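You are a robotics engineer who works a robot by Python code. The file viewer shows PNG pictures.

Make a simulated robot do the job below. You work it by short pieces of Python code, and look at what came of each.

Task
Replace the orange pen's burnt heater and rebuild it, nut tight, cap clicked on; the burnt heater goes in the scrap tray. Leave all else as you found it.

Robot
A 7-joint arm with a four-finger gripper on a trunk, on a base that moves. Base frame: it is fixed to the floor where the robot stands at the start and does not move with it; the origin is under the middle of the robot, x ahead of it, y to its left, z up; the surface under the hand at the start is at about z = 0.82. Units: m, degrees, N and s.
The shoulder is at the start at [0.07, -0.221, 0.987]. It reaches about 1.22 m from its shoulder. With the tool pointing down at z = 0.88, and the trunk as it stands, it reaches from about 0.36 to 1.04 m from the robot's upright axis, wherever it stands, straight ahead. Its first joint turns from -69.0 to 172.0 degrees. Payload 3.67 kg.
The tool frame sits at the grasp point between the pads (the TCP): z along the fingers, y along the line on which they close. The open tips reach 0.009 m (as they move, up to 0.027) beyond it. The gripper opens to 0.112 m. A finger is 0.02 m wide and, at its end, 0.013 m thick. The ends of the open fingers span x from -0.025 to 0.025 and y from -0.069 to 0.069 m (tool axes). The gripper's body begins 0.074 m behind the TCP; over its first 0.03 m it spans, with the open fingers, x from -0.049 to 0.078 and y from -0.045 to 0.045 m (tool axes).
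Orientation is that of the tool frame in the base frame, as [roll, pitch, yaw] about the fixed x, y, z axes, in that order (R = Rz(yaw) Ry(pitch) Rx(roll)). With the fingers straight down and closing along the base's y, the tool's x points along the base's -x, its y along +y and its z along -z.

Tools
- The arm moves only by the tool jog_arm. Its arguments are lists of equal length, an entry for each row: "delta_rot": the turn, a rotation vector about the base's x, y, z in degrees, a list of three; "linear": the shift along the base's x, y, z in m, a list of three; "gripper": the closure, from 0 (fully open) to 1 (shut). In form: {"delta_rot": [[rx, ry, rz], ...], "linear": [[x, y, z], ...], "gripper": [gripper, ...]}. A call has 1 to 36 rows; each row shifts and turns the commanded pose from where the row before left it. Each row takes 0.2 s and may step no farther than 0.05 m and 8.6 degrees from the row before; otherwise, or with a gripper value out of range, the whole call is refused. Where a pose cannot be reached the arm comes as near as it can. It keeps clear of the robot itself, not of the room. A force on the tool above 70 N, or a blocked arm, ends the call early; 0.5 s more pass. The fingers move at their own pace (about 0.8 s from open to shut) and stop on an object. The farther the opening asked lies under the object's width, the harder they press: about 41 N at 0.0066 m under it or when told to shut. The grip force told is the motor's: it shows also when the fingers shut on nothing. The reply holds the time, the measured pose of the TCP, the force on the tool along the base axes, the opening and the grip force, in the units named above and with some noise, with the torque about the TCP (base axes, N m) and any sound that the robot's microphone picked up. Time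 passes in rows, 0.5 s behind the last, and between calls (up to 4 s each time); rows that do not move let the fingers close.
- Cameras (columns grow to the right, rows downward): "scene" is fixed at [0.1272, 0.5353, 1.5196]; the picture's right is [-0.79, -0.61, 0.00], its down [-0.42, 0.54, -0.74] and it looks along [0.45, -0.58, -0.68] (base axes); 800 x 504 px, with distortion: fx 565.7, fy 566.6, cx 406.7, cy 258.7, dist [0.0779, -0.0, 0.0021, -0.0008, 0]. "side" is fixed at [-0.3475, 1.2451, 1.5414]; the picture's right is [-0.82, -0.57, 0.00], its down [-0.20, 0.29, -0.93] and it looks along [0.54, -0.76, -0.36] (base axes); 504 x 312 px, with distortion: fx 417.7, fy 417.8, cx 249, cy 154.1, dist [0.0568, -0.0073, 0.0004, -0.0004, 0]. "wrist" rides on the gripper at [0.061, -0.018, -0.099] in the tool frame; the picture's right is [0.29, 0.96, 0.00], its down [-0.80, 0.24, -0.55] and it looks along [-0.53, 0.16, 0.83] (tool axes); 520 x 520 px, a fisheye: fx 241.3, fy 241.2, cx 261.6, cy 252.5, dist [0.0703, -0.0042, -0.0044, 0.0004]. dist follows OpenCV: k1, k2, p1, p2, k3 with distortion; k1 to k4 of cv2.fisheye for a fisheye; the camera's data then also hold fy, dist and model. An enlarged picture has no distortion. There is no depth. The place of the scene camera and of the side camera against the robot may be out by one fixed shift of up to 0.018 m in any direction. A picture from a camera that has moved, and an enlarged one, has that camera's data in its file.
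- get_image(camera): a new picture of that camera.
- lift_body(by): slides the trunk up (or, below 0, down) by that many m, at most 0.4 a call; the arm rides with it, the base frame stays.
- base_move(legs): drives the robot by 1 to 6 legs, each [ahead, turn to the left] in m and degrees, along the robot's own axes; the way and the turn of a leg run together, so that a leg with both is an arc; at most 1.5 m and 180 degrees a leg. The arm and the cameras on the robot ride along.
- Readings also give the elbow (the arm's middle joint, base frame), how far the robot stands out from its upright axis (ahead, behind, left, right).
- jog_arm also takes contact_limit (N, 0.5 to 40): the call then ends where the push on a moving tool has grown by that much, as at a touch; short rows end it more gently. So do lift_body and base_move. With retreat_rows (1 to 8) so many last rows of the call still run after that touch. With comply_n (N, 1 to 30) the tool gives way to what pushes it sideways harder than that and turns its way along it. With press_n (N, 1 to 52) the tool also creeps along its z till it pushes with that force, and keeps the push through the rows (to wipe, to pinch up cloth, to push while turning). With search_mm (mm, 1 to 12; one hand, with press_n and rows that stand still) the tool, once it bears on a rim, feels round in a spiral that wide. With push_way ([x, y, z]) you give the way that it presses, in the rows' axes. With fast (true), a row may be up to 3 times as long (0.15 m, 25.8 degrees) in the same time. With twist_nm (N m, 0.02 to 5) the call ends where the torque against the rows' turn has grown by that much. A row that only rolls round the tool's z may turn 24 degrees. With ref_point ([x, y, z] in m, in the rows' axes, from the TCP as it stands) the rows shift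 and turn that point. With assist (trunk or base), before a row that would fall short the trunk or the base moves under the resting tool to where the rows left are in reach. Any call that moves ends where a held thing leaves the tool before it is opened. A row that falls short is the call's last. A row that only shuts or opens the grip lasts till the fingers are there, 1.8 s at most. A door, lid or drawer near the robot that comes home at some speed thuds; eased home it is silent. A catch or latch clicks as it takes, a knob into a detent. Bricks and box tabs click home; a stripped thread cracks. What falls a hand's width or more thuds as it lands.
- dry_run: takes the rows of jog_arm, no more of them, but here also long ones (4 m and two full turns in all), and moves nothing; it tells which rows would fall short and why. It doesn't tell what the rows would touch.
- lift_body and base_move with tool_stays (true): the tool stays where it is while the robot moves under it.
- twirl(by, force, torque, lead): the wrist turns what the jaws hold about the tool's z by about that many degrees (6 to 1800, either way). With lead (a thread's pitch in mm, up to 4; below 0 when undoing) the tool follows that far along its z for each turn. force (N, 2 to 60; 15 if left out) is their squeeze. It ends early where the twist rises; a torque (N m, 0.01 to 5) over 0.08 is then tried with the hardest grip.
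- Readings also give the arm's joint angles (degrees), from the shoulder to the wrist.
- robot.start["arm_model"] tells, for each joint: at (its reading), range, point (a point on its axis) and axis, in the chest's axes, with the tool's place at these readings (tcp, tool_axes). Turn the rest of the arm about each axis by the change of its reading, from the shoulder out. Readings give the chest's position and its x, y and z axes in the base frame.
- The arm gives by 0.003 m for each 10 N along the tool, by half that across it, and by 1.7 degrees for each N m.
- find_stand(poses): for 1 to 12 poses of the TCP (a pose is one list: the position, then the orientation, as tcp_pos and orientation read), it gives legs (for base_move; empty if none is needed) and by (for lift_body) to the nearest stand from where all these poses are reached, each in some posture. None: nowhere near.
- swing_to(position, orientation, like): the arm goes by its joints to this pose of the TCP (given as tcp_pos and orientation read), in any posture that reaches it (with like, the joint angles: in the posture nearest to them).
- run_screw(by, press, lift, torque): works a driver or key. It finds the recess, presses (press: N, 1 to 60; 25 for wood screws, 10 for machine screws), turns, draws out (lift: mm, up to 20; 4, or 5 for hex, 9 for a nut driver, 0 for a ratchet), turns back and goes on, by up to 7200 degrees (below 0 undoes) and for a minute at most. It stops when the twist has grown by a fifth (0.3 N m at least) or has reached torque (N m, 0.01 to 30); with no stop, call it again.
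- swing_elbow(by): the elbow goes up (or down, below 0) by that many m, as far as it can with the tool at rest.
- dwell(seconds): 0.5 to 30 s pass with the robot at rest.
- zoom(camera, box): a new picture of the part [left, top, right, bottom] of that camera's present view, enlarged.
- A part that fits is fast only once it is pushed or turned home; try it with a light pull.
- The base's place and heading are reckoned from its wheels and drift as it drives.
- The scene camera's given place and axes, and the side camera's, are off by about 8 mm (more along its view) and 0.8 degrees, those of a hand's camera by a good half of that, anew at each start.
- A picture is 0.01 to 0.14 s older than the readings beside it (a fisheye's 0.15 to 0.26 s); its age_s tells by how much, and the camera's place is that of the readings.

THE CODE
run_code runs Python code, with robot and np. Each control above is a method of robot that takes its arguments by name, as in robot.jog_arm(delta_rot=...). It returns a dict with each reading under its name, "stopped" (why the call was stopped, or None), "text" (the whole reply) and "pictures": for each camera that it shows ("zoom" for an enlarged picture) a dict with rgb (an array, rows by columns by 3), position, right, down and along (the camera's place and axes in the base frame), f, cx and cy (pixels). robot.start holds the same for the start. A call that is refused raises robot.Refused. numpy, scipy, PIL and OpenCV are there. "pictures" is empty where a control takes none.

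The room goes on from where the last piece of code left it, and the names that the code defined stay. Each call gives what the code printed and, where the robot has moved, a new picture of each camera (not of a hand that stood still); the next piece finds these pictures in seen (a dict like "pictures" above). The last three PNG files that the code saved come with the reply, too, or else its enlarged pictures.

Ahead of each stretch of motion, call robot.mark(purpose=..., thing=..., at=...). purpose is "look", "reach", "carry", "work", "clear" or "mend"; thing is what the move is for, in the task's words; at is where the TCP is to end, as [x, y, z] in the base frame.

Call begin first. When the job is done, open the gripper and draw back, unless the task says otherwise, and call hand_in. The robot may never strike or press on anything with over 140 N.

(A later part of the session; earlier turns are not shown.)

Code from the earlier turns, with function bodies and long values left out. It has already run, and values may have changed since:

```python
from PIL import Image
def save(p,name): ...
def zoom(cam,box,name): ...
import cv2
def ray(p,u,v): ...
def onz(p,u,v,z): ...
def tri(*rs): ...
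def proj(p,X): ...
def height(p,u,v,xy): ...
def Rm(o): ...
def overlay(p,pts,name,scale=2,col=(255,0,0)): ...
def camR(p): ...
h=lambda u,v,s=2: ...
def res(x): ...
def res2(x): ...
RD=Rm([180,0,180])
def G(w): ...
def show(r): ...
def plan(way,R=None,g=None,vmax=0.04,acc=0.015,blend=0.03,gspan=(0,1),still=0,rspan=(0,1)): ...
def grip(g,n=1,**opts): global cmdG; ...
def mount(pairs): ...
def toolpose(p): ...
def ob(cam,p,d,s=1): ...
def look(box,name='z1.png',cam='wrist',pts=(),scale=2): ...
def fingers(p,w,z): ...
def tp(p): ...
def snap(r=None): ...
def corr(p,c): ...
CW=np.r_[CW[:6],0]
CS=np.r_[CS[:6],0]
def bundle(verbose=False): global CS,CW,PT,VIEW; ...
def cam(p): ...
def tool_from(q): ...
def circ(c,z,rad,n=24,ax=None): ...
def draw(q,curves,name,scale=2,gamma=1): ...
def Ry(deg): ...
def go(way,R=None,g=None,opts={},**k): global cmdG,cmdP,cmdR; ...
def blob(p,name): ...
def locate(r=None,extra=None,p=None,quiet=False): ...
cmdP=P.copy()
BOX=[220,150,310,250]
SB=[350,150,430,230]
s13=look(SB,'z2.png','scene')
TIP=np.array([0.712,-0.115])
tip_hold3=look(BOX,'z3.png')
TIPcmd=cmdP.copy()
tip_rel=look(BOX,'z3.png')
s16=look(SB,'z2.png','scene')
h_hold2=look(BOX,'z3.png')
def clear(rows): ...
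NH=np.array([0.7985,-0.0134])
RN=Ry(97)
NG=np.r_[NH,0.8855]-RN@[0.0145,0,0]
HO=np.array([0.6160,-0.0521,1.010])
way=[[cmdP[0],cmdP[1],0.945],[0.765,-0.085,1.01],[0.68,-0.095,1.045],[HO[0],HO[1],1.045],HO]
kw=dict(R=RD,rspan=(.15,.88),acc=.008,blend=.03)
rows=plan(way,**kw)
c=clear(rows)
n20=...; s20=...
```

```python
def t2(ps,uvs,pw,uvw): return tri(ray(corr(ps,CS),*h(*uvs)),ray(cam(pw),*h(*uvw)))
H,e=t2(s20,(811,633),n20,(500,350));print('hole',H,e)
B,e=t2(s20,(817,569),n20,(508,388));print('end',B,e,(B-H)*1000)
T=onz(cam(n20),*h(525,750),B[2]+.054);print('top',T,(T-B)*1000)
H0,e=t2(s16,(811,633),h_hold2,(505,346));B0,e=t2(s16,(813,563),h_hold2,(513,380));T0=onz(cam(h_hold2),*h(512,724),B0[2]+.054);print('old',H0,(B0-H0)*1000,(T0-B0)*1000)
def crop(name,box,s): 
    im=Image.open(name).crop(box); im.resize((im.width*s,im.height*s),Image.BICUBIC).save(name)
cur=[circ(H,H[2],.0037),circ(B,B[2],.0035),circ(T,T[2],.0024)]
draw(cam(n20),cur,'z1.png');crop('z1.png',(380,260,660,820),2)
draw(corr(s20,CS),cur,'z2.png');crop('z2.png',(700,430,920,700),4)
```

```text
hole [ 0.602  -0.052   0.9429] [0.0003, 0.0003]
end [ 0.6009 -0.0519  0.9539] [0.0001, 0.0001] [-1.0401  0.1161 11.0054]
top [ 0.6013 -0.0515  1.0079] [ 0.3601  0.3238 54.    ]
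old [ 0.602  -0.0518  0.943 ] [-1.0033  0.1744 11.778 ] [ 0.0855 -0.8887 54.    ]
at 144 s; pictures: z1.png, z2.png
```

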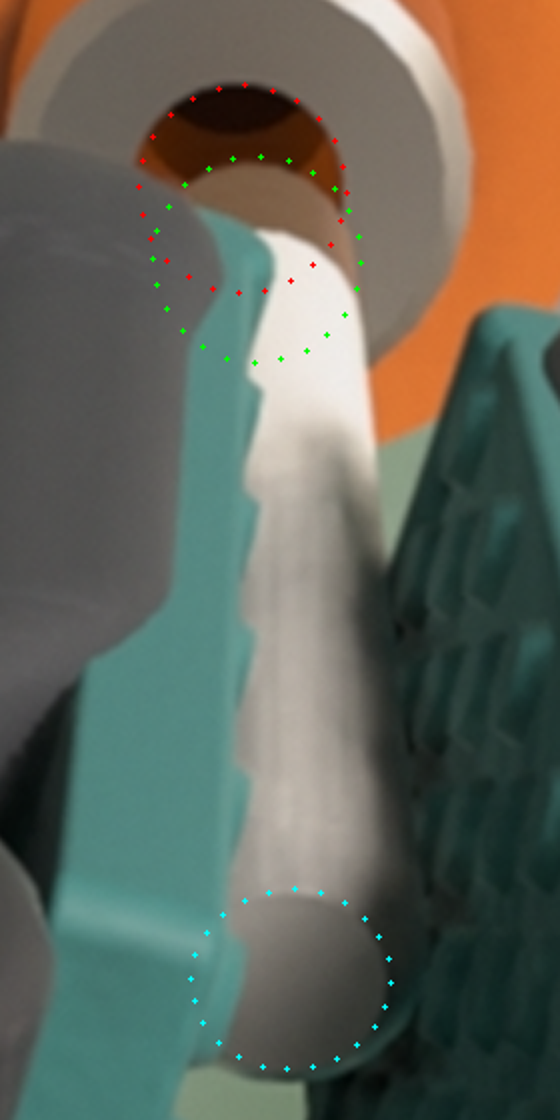

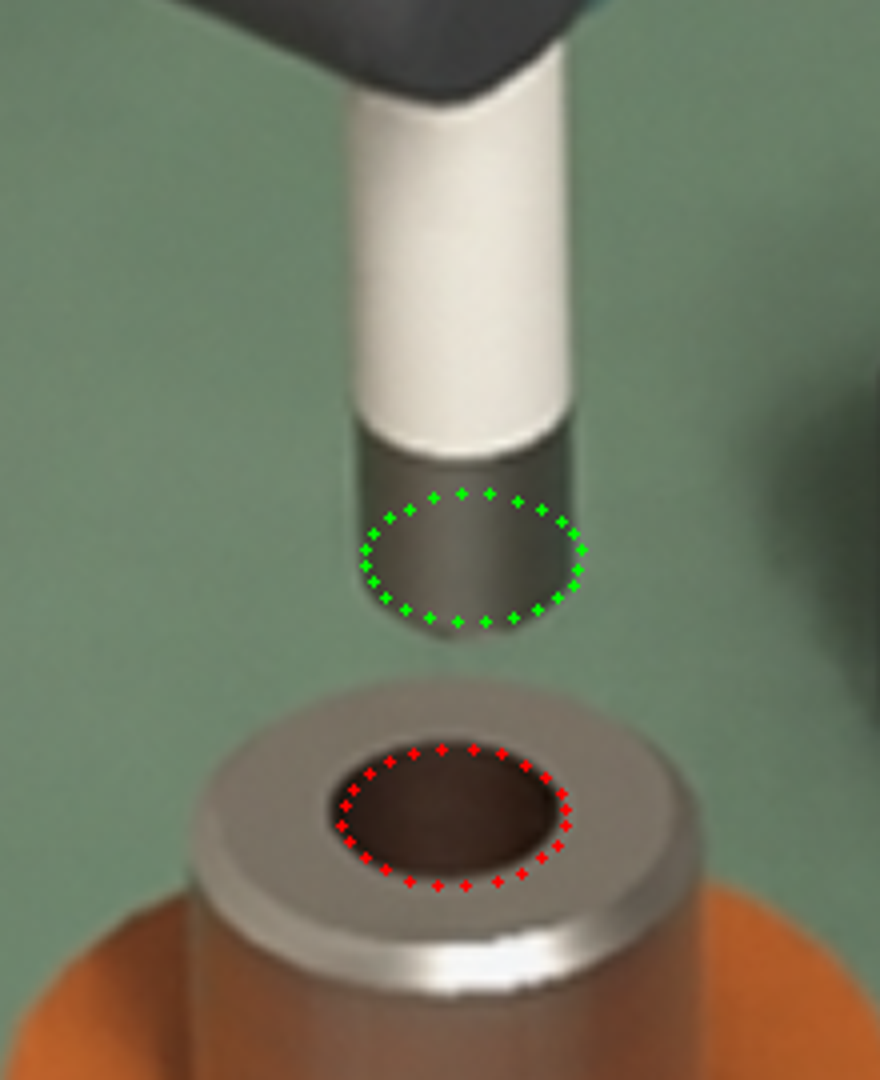

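```python
robot.mark(purpose='carry',thing='new heater',at=[0.6168,-0.0522,0.980])
r=go([cmdP+[0.0009,-0.0001,-0.0078]],vmax=0.003,acc=0.003)
P,R=locate(r)
s21=look(SB,'z2.png','scene');crop('z2.png',(700,480,920,700),4)
n21=look(BOX,'z1.png');crop('z1.png',(380,260,660,540),3)
```

```text
stopped: None | tcp [0.6165, -0.0536, 1.0021] ori [-179.9, 0.1, -179.9] F [0.9, -0.3, -0.4] T [0.01, -0.01, 0.0] w 0.0072 ff 38.8 q [162.2, 6.1, 25.2, 112.3, -16.0, -54.9, 32.1]
   > joints allow a turn about the tool's z of: [80.0, -250.0]
LOC [ 0.6165 -0.0526  1.0019] zaxis [ 0.0025 -0.001  -1.    ] cmd [ 0.6169 -0.0522  1.0022] dia {'sL': np.float64(10.6), 'sR': np.float64(10.0), 'speck': np.float64(8.0), 'red': np.float64(7.4)} res [-0.  -0.3 -1.2  0.8  0.7 -0.6  1.   0.3]
at 145 s; pictures: scene, wrist, side, z2.png, z1.png
```

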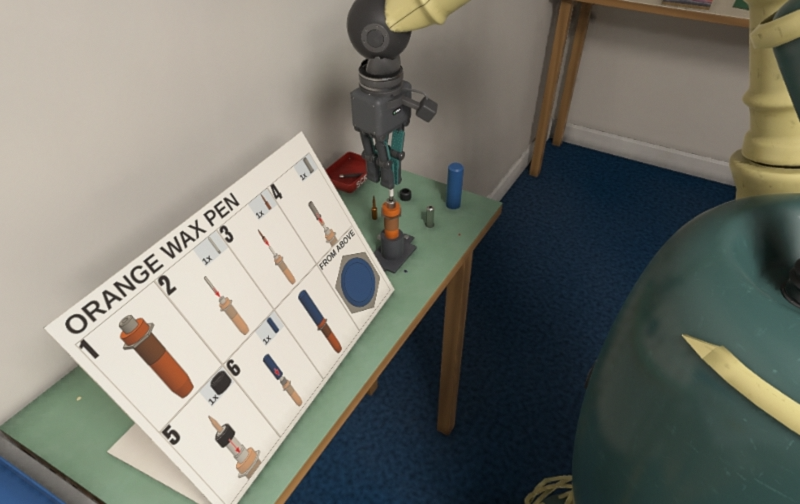

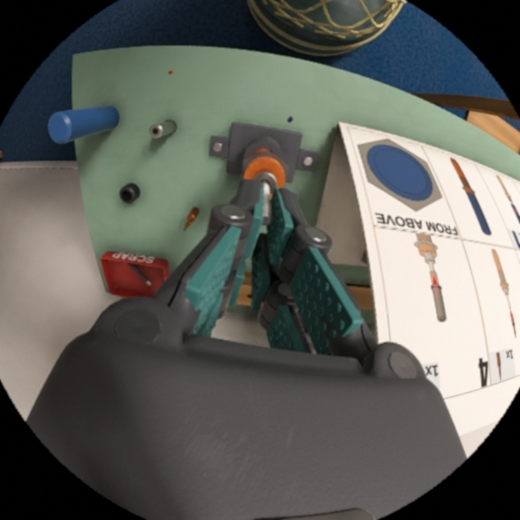

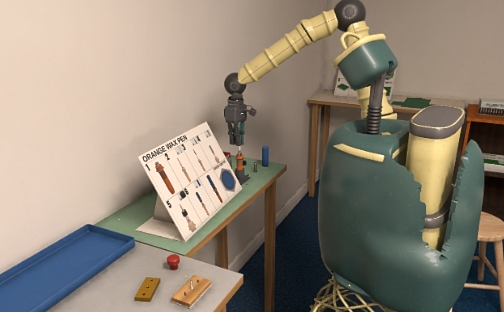

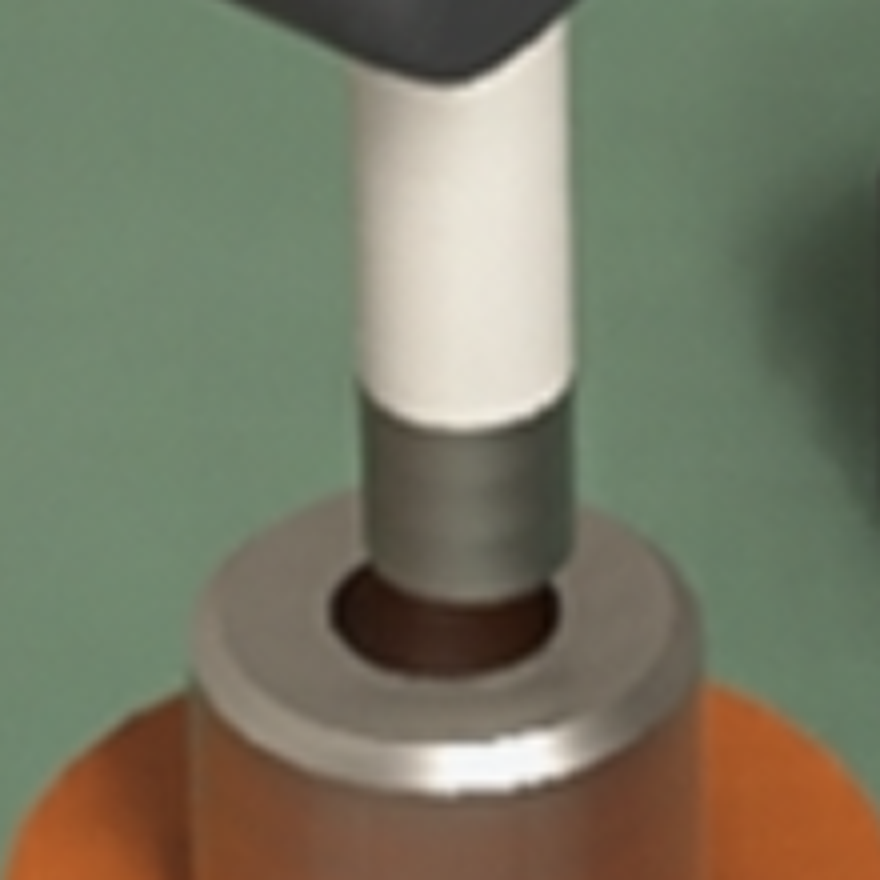

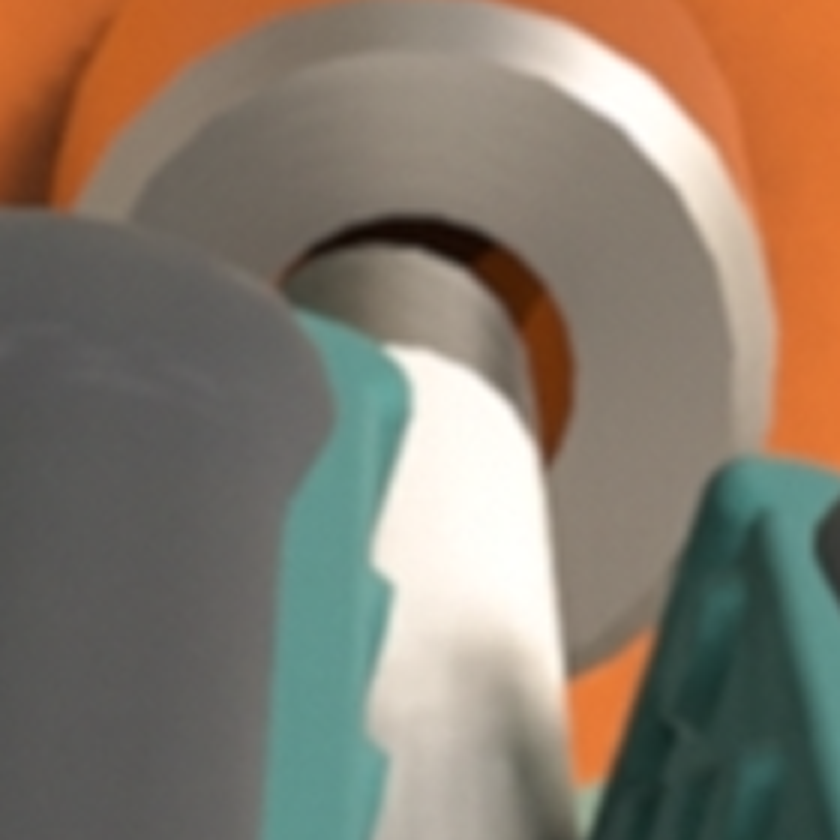

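```python
H,e=t2(s21,(811,633),n21,(519,383));B,e=t2(s21,(817,612),n21,(507,388));print((B-H)*1000)
robot.mark(purpose='work',thing='new heater',at=[0.6168,-0.0518,0.980])
a=cmdP+[0.0003,0.0007,-0.0012]
r=go([a,a+[0,0,-0.025]],vmax=0.002,acc=0.001,blend=0.0003,opts=dict(contact_limit=4))
P,R=locate(r)
s22=look(SB,'z2.png','scene')
n22=look(BOX,'z1.png')
```

```text
[-0.3018 -0.9833  2.9711]
stopped: stopped in row 14: the force on the tool changed by as much as was asked; the commanded pose now lies on the row's line, as far along as the tool got | tcp [0.6161, -0.0504, 0.9804] ori [-179.9, 0.1, -179.9] F [-1.1, -1.0, 0.4] T [0.03, -0.01, 0.02] w 0.0072 ff 38.6 q [161.0, 5.5, 24.8, 113.4, -16.2, -52.4, 32.3]
   > joints allow a turn about the tool's z of: [80.0, -250.0]
   > stopped in row 14: the force on the tool changed by as much as was asked; the commanded pose now lies on the row's line, as far along as the tool got
LOC [ 0.6165 -0.0516  0.9797] zaxis [ 0.0031 -0.0011 -1.    ] cmd [ 0.6172 -0.0515  0.9797] dia {'sL': np.float64(10.5), 'sR': np.float64(9.9), 'speck': np.float64(7.9), 'red': np.float64(7.6)} res [-0.1 -0.3 -1.6  0.9  0.9 -0.4  1.   0.2]
at 148 s; pictures: scene, wrist, side, z2.png, z1.png
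```

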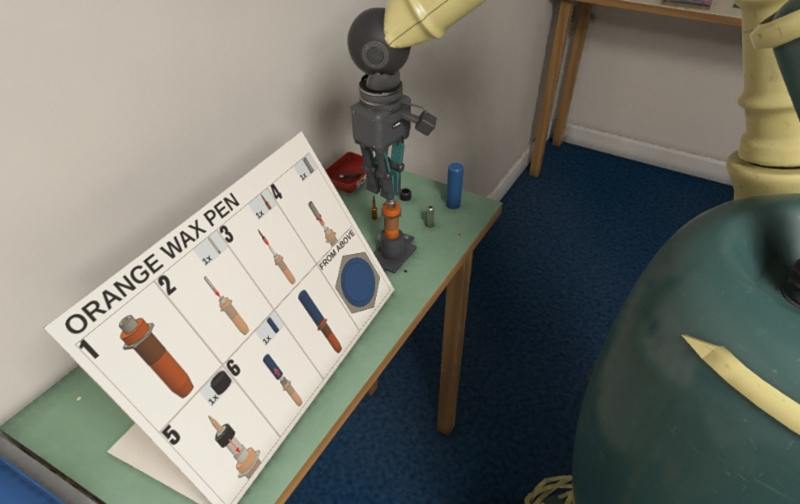

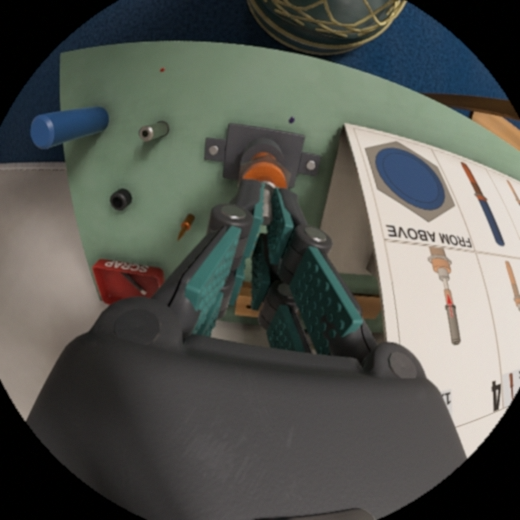

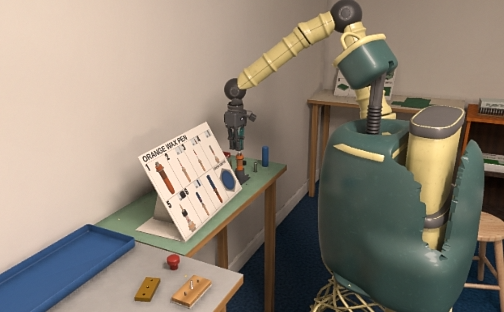

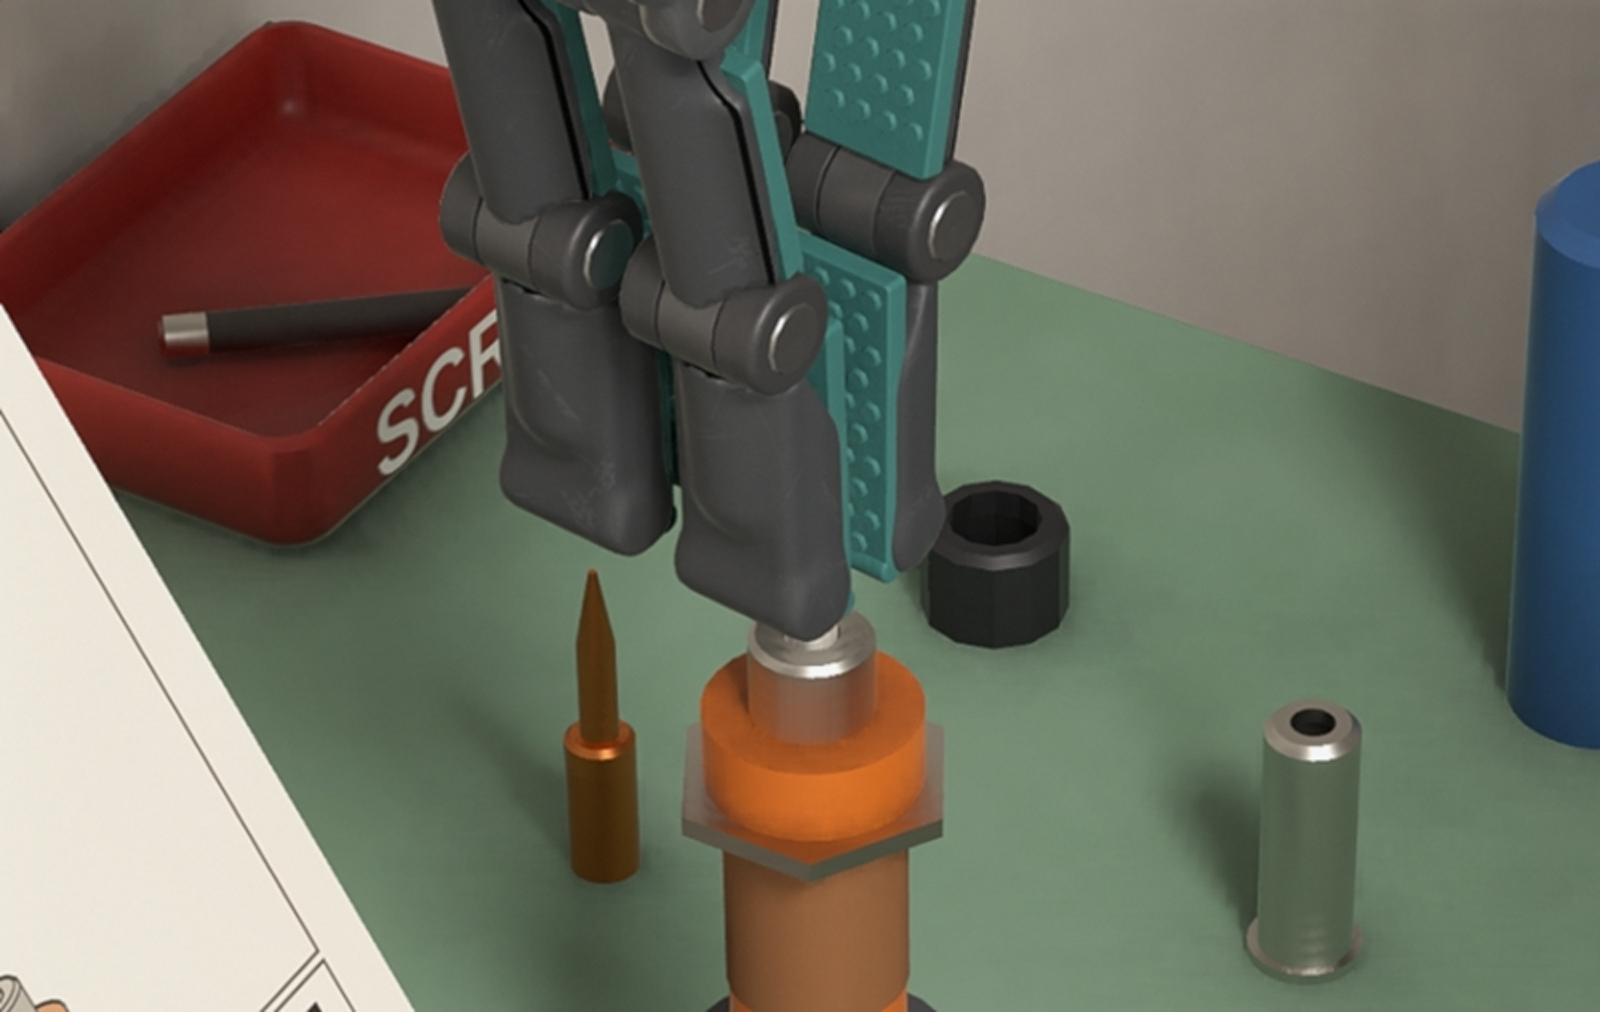

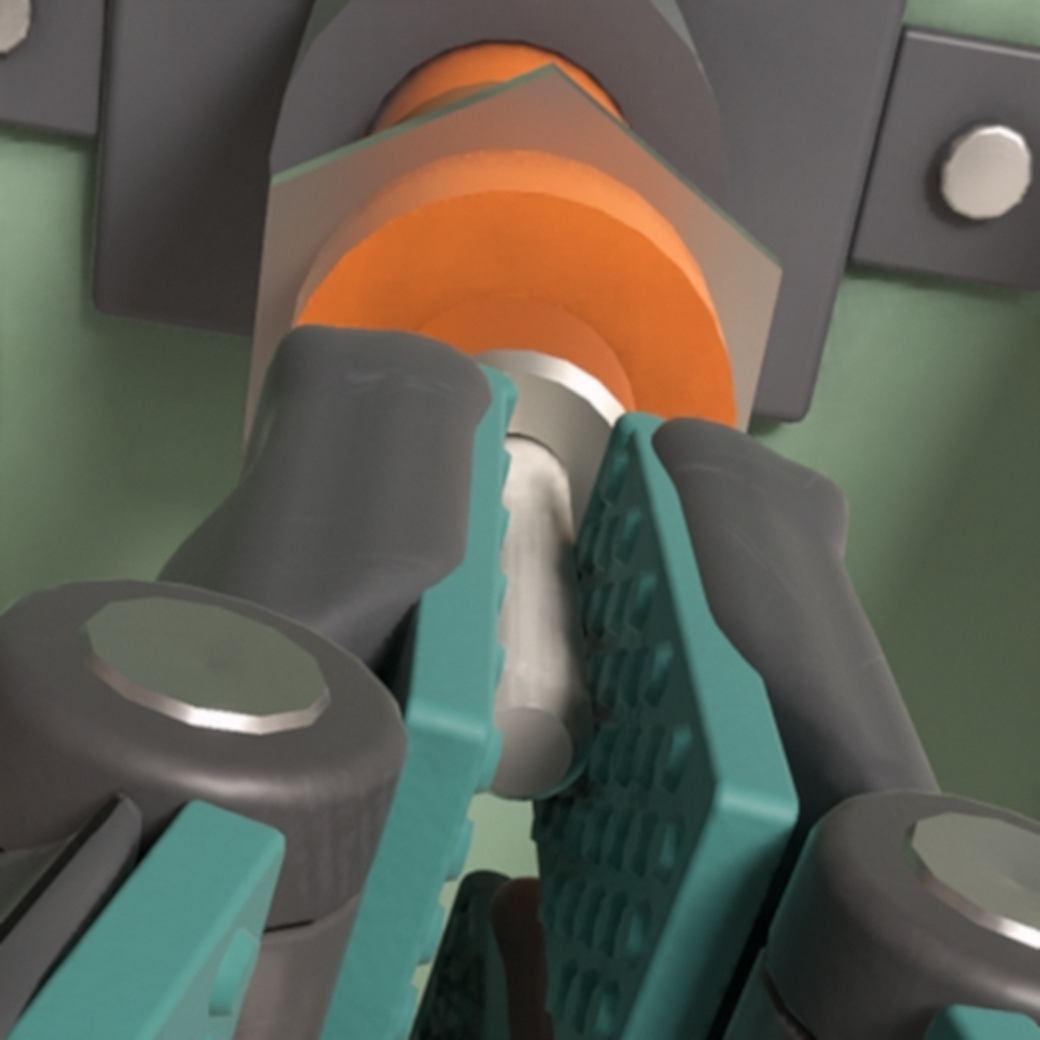

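```python
robot.mark(purpose='clear',thing='new heater',at=cmdP.tolist())
r=grip([G(0.0125),G(0.022)])
robot.mark(purpose='reach',thing='tip',at=TIPcmd.tolist())
r=go([[cmdP[0],cmdP[1],1.035],[*TIP,1.03],TIPcmd],g=G(0.026),gspan=(.3,.35),blend=0.025,acc=0.007,vmax=0.035)
P,R=locate(r)
s23=look(SB,'z2.png','scene')
im=np.hstack([x['rgb'][180:360,360:450] for x in(s13,s23)]);Image.fromarray(cv2.resize(im,None,fx=5,fy=5,interpolation=cv2.INTER_CUBIC)).save('z2.png')
n23=look(BOX,'z1.png')
```

```text
stopped: None | tcp [0.6159, -0.0503, 0.9807] ori [-179.9, 0.1, -179.9] F [-0.3, -0.1, 1.2] T [-0.01, -0.02, 0.02] w 0.022 ff 0.1 q [161.0, 5.5, 24.9, 113.4, -16.2, -52.4, 32.2]
   > mean force: [-0.13, 0.03, 0.01]
   > joints allow a turn about the tool's z of: [80.0, -250.0]
stopped: None | tcp [0.7106, -0.1135, 0.8549] ori [180.0, 0.1, -179.9] F [0.2, 0.6, 0.3] T [-0.02, 0.01, 0.02] w 0.0259 ff 0.1 q [146.3, 6.4, 17.8, 106.8, -21.9, -44.0, 27.8]
   > joints allow a turn about the tool's z of: [100.0, -230.0]
LOC [ 0.7101 -0.1136  0.8552] zaxis [ 0.0025 -0.0011 -1.    ] cmd [ 0.712  -0.115   0.8554] dia {'sL': np.float64(13.4)} res []
at 153 s; pictures: scene, wrist, side, z2.png, z1.png
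```

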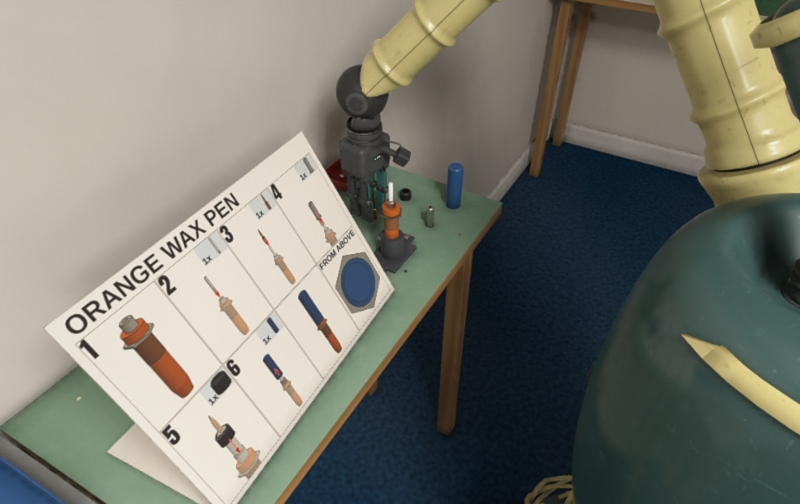

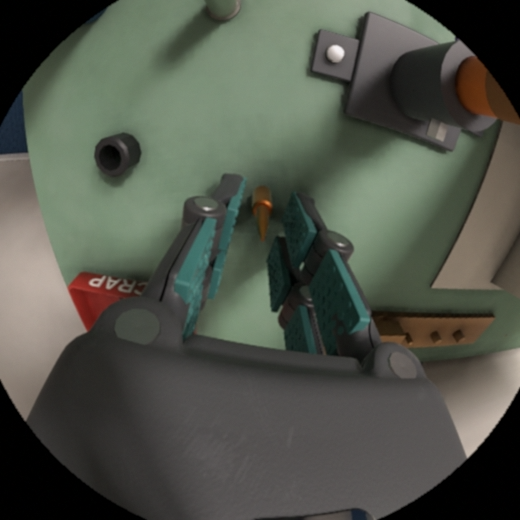

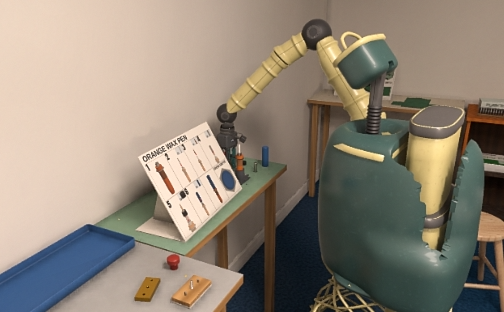

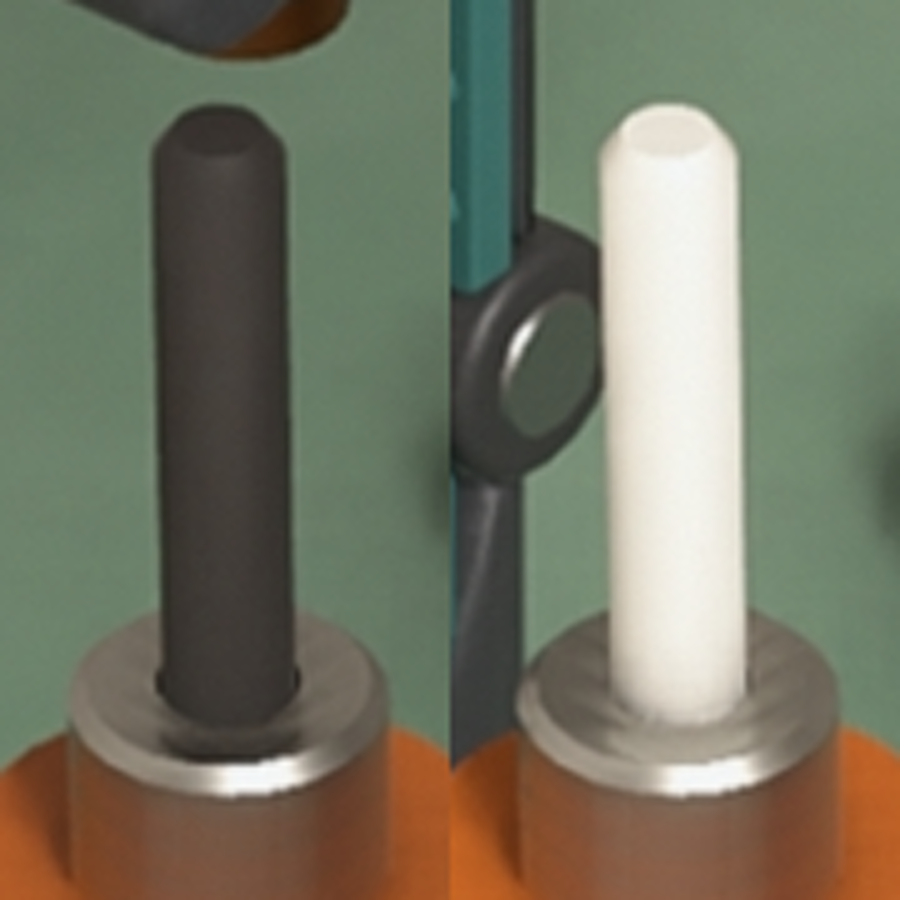

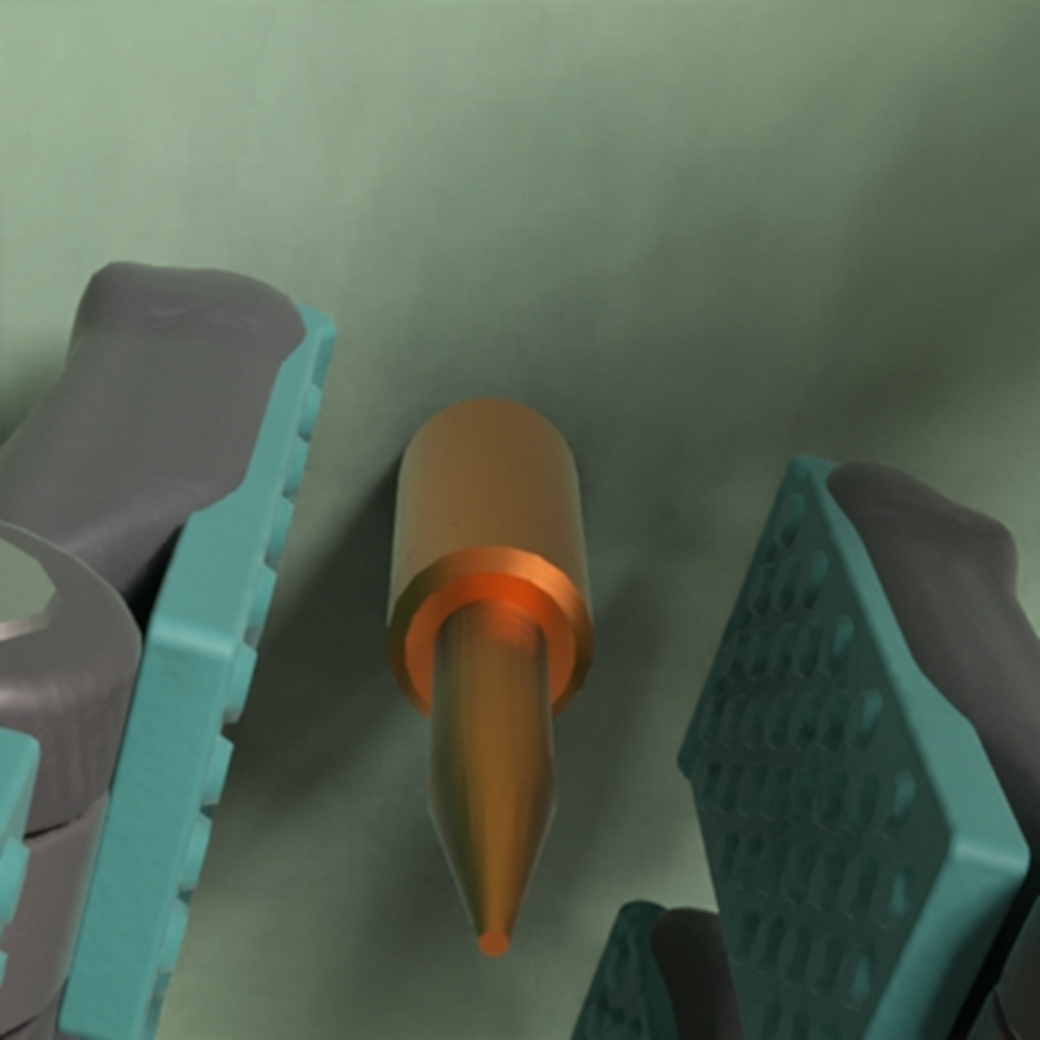

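```python
def intool(p,uv,zt):
    q=corr(p,CW); P,R=toolpose(p); o,d=ray(q,*h(*uv)); o=R.T@(o-P); d=R.T@d; return o+d*(zt-o[2])/d[2]
a=intool(n23,(494,942),-0.0186); b=intool(tip_hold3,(538,968),-0.0186); c=intool(tip_rel,(526,962),-0.0186); print(a,b,c)
print(intool(n23,(491,640),0.0125),intool(tip_rel,(518,650),0.0125))
robot.mark(purpose='reach',thing='tip',at=TIPcmd.tolist())
r=go([cmdP+[0,a[1]-(b[1]+c[1])/2,0]],g=G(0.018))
n24=look(BOX,'z1.png')
```

```text
[ 0.0152 -0.0018 -0.0186] [ 0.0145  0.0003 -0.0186] [ 0.0147 -0.0002 -0.0186]
[ 0.0151 -0.0016  0.0125] [ 0.015  -0.0001  0.0125]
stopped: None | tcp [0.7099, -0.1155, 0.8563] ori [180.0, 0.1, -179.9] F [-0.2, 1.2, 0.4] T [-0.02, -0.02, 0.03] w 0.018 ff 0.0 q [146.3, 6.5, 17.7, 106.8, -21.9, -44.0, 27.7]
   > joints allow a turn about the tool's z of: [100.0, -230.0]
at 153 s; pictures: scene, wrist, side, z1.png
```

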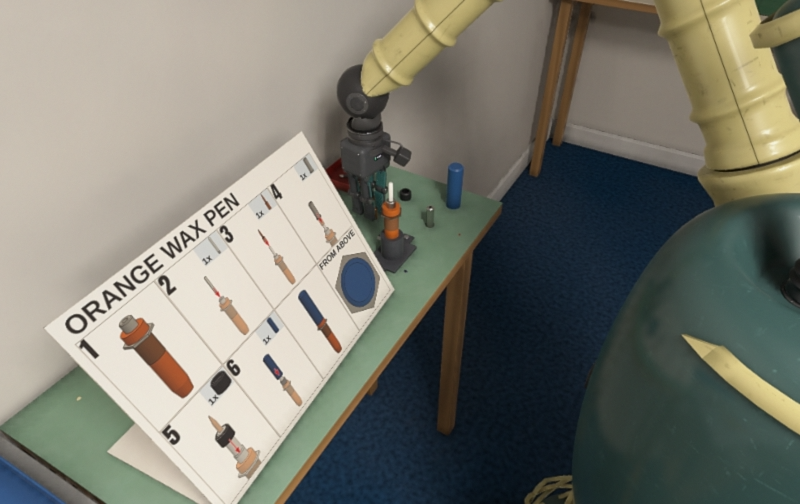

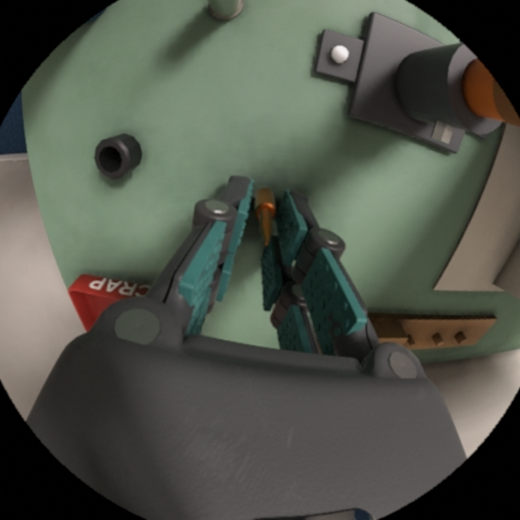

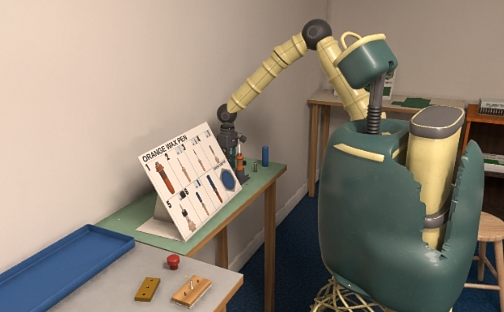

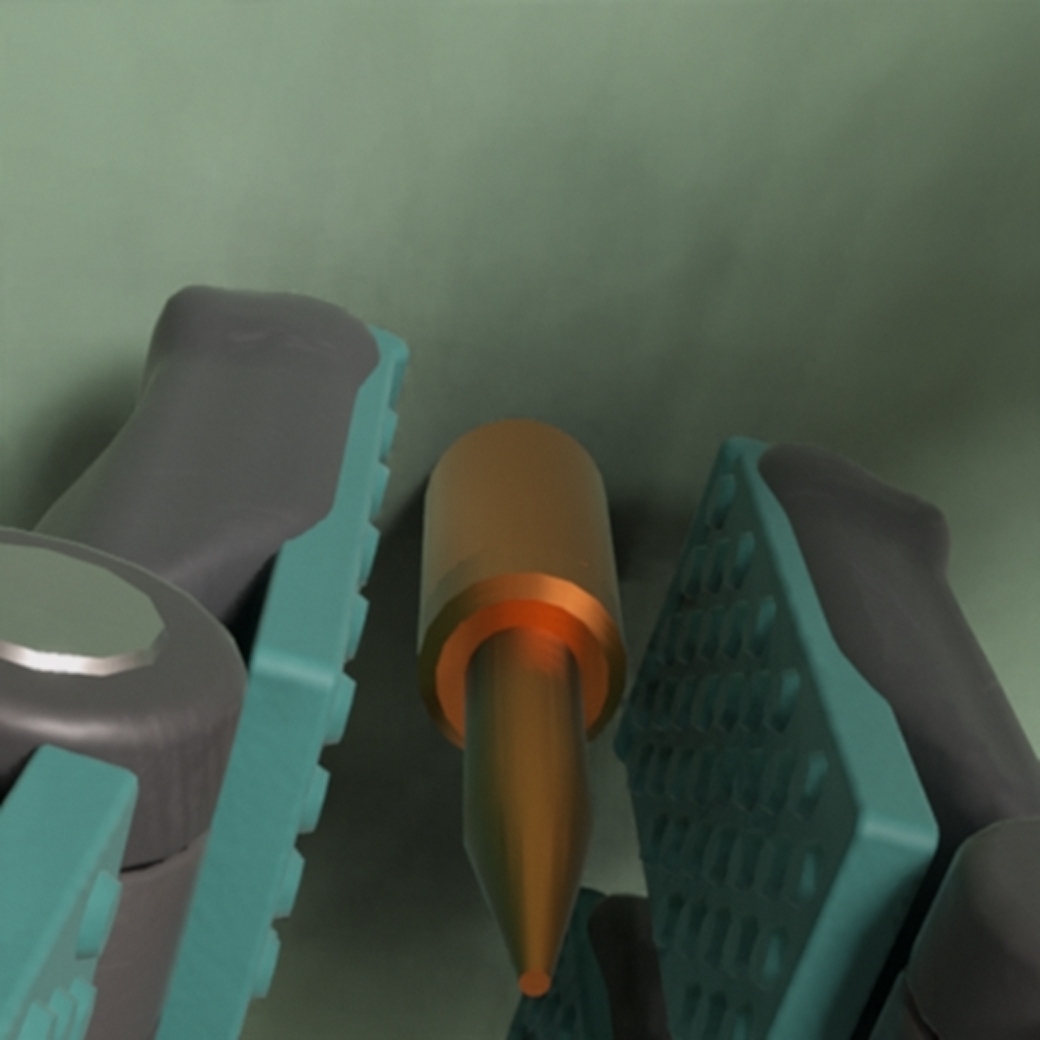

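```python
robot.mark(purpose='reach',thing='tip',at=cmdP.tolist())
r=grip([G(0.0142),G(0.0105),G(0.0065),G(0.0065)])
tip_hold4=look(BOX,'z3.png')
if 0.009<r['gripper_width']<0.012:
    TO=np.array([0.6164,-0.0521,1.020])
    robot.mark(purpose='carry',thing='tip',at=TO.tolist())
    r=go([[cmdP[0],cmdP[1],1.045],[TO[0],TO[1],1.05],TO],blend=0.03,acc=0.008,vmax=0.04)
    P,R=locate(r)
    s25=look(SB,'z2.png','scene');crop('z2.png',(700,280,920,500),4)
    n25=look(BOX,'z1.png')
```

```text
stopped: None | tcp [0.7106, -0.115, 0.8564] ori [179.9, 0.0, -180.0] F [0.3, 0.8, -0.2] T [-0.03, 0.01, 0.01] w 0.0108 ff 21.3 q [146.3, 6.6, 17.7, 106.8, -21.9, -44.1, 27.6]
   > mean force: [0.23, 0.05, 0.15]
   > joints allow a turn about the tool's z of: [100.0, -230.0]
stopped: None | tcp [0.6148, -0.0516, 1.0195] ori [180.0, 0.0, -180.0] F [0.5, 0.4, 0.0] T [-0.02, 0.0, 0.02] w 0.0108 ff 21.3 q [163.3, 6.3, 25.4, 111.3, -15.1, -56.8, 31.5]
   > joints allow a turn about the tool's z of: [70.0, -250.0]
LOC [ 0.6161 -0.0514  1.0207] zaxis [ 0.0011  0.001  -1.    ] cmd [ 0.6164 -0.0521  1.02  ] dia {'sL': np.float64(10.7), 'sR': np.float64(10.1), 'speck': np.float64(7.9), 'red': np.float64(7.3)} res [-0.6  0.4 -0.3  1.4  0.9 -0.6  0.4 -0. ]
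at 157 s; pictures: scene, wrist, side, z3.png, z2.png, z1.png
```

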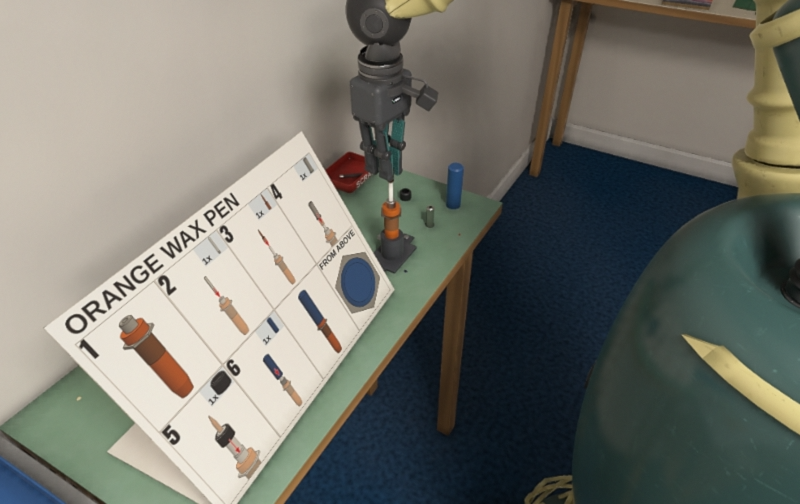

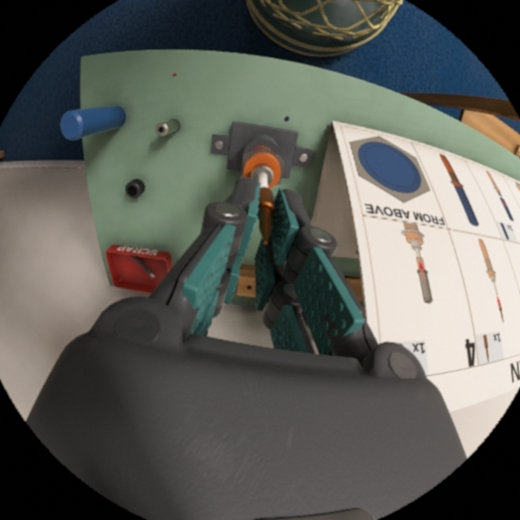

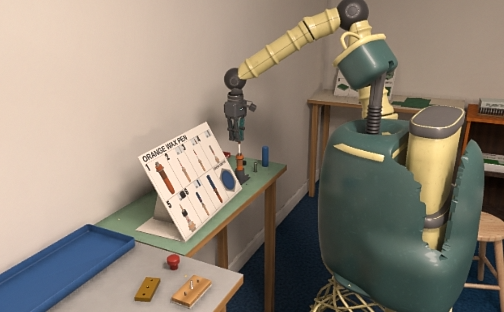

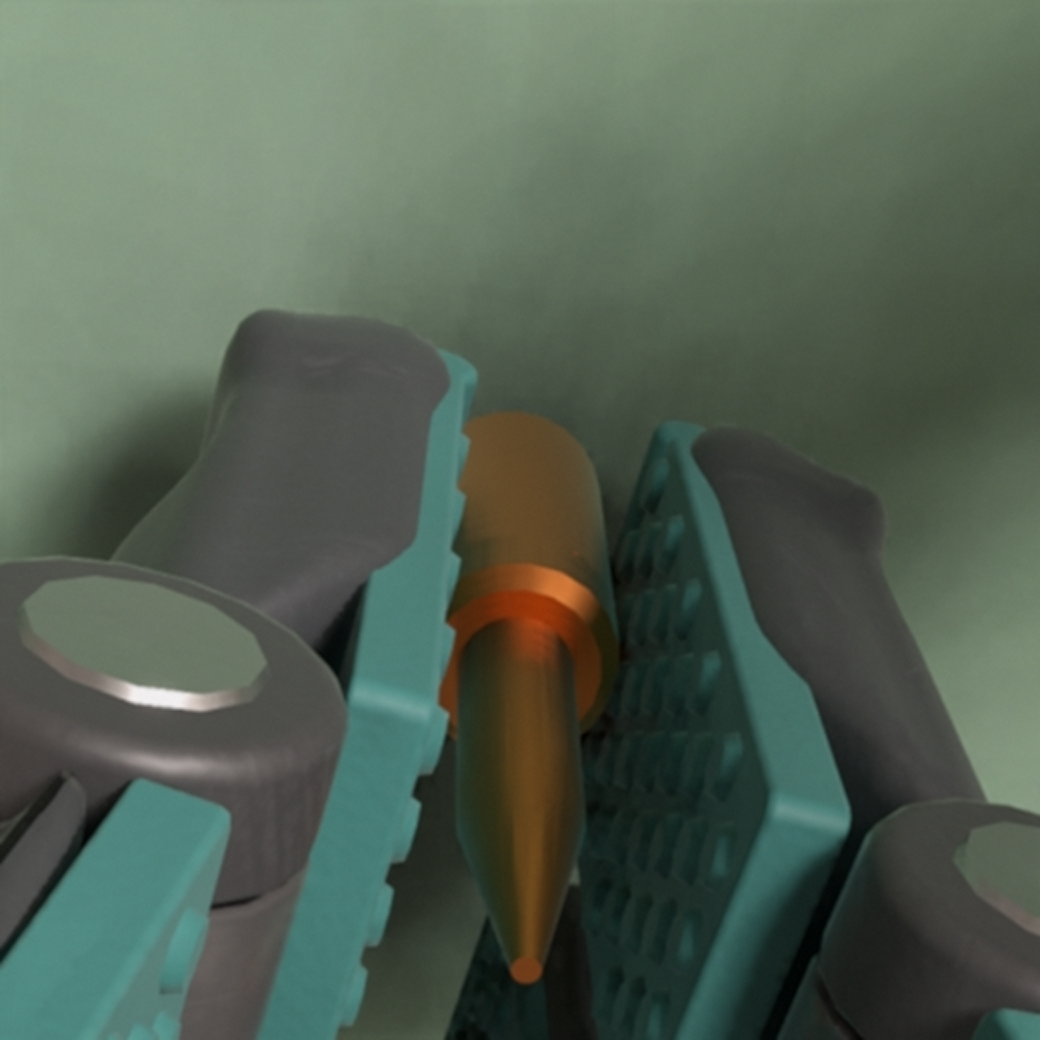

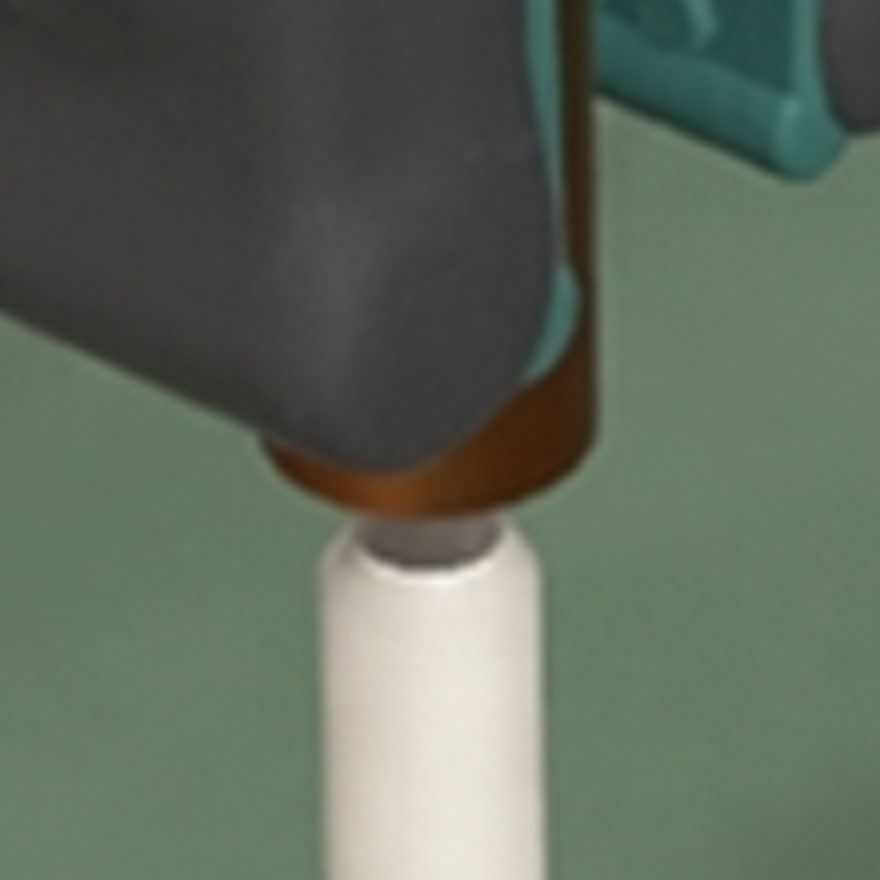

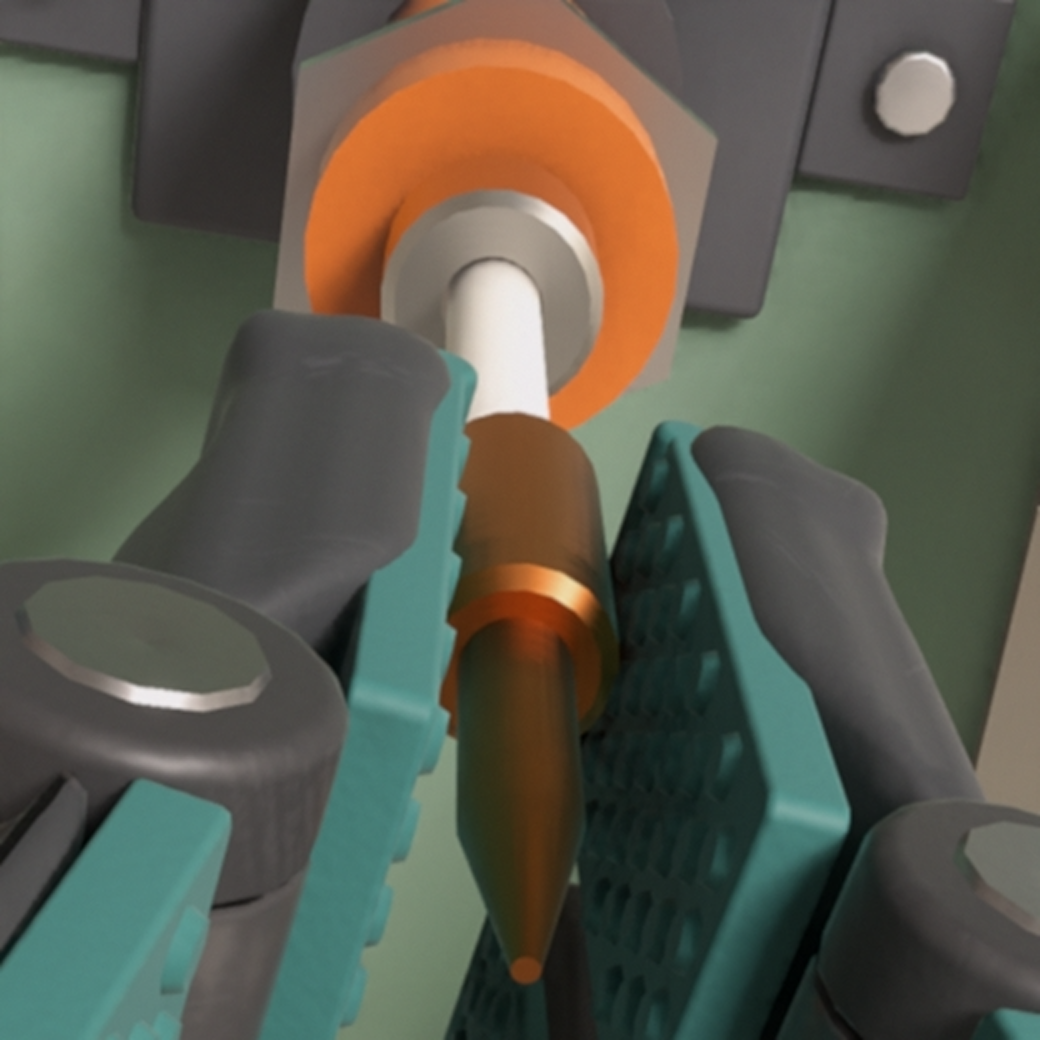

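```python
robot.mark(purpose='work',thing='tip',at=[0.6169,-0.0527,0.994])
a=cmdP+[0.0005,-0.0006,-0.002]
r=go([a,a+[0,0,-0.028]],vmax=0.002,acc=0.001,blend=0.0003,opts=dict(contact_limit=3))
P,R=locate(r)
s26=look(SB,'z2.png','scene')
n26=look(BOX,'z1.png')
```

```text
stopped: stopped in row 17: the force on the tool changed by as much as was asked; the commanded pose now lies on the row's line, as far along as the tool got | tcp [0.6159, -0.0515, 0.996] ori [179.9, 0.0, -180.0] F [-0.6, 0.4, 0.5] T [-0.03, -0.03, 0.03] w 0.0108 ff 20.9 q [162.0, 5.8, 24.8, 112.7, -15.5, -54.0, 31.6]
   > joints allow a turn about the tool's z of: [80.0, -250.0]
   > stopped in row 17: the force on the tool changed by as much as was asked; the commanded pose now lies on the row's line, as far along as the tool got
LOC [ 0.6164 -0.0531  0.9951] zaxis [ 0.0019  0.0017 -1.    ] cmd [ 0.6169 -0.0527  0.9951] dia {'sL': np.float64(10.6), 'sR': np.float64(9.9), 'speck': np.float64(8.0), 'red': np.float64(7.5)} res [-0.3 -0.5 -2.   0.7  0.5 -0.4  1.   0.2]
at 161 s; pictures: scene, wrist, side, z2.png, z1.png
```

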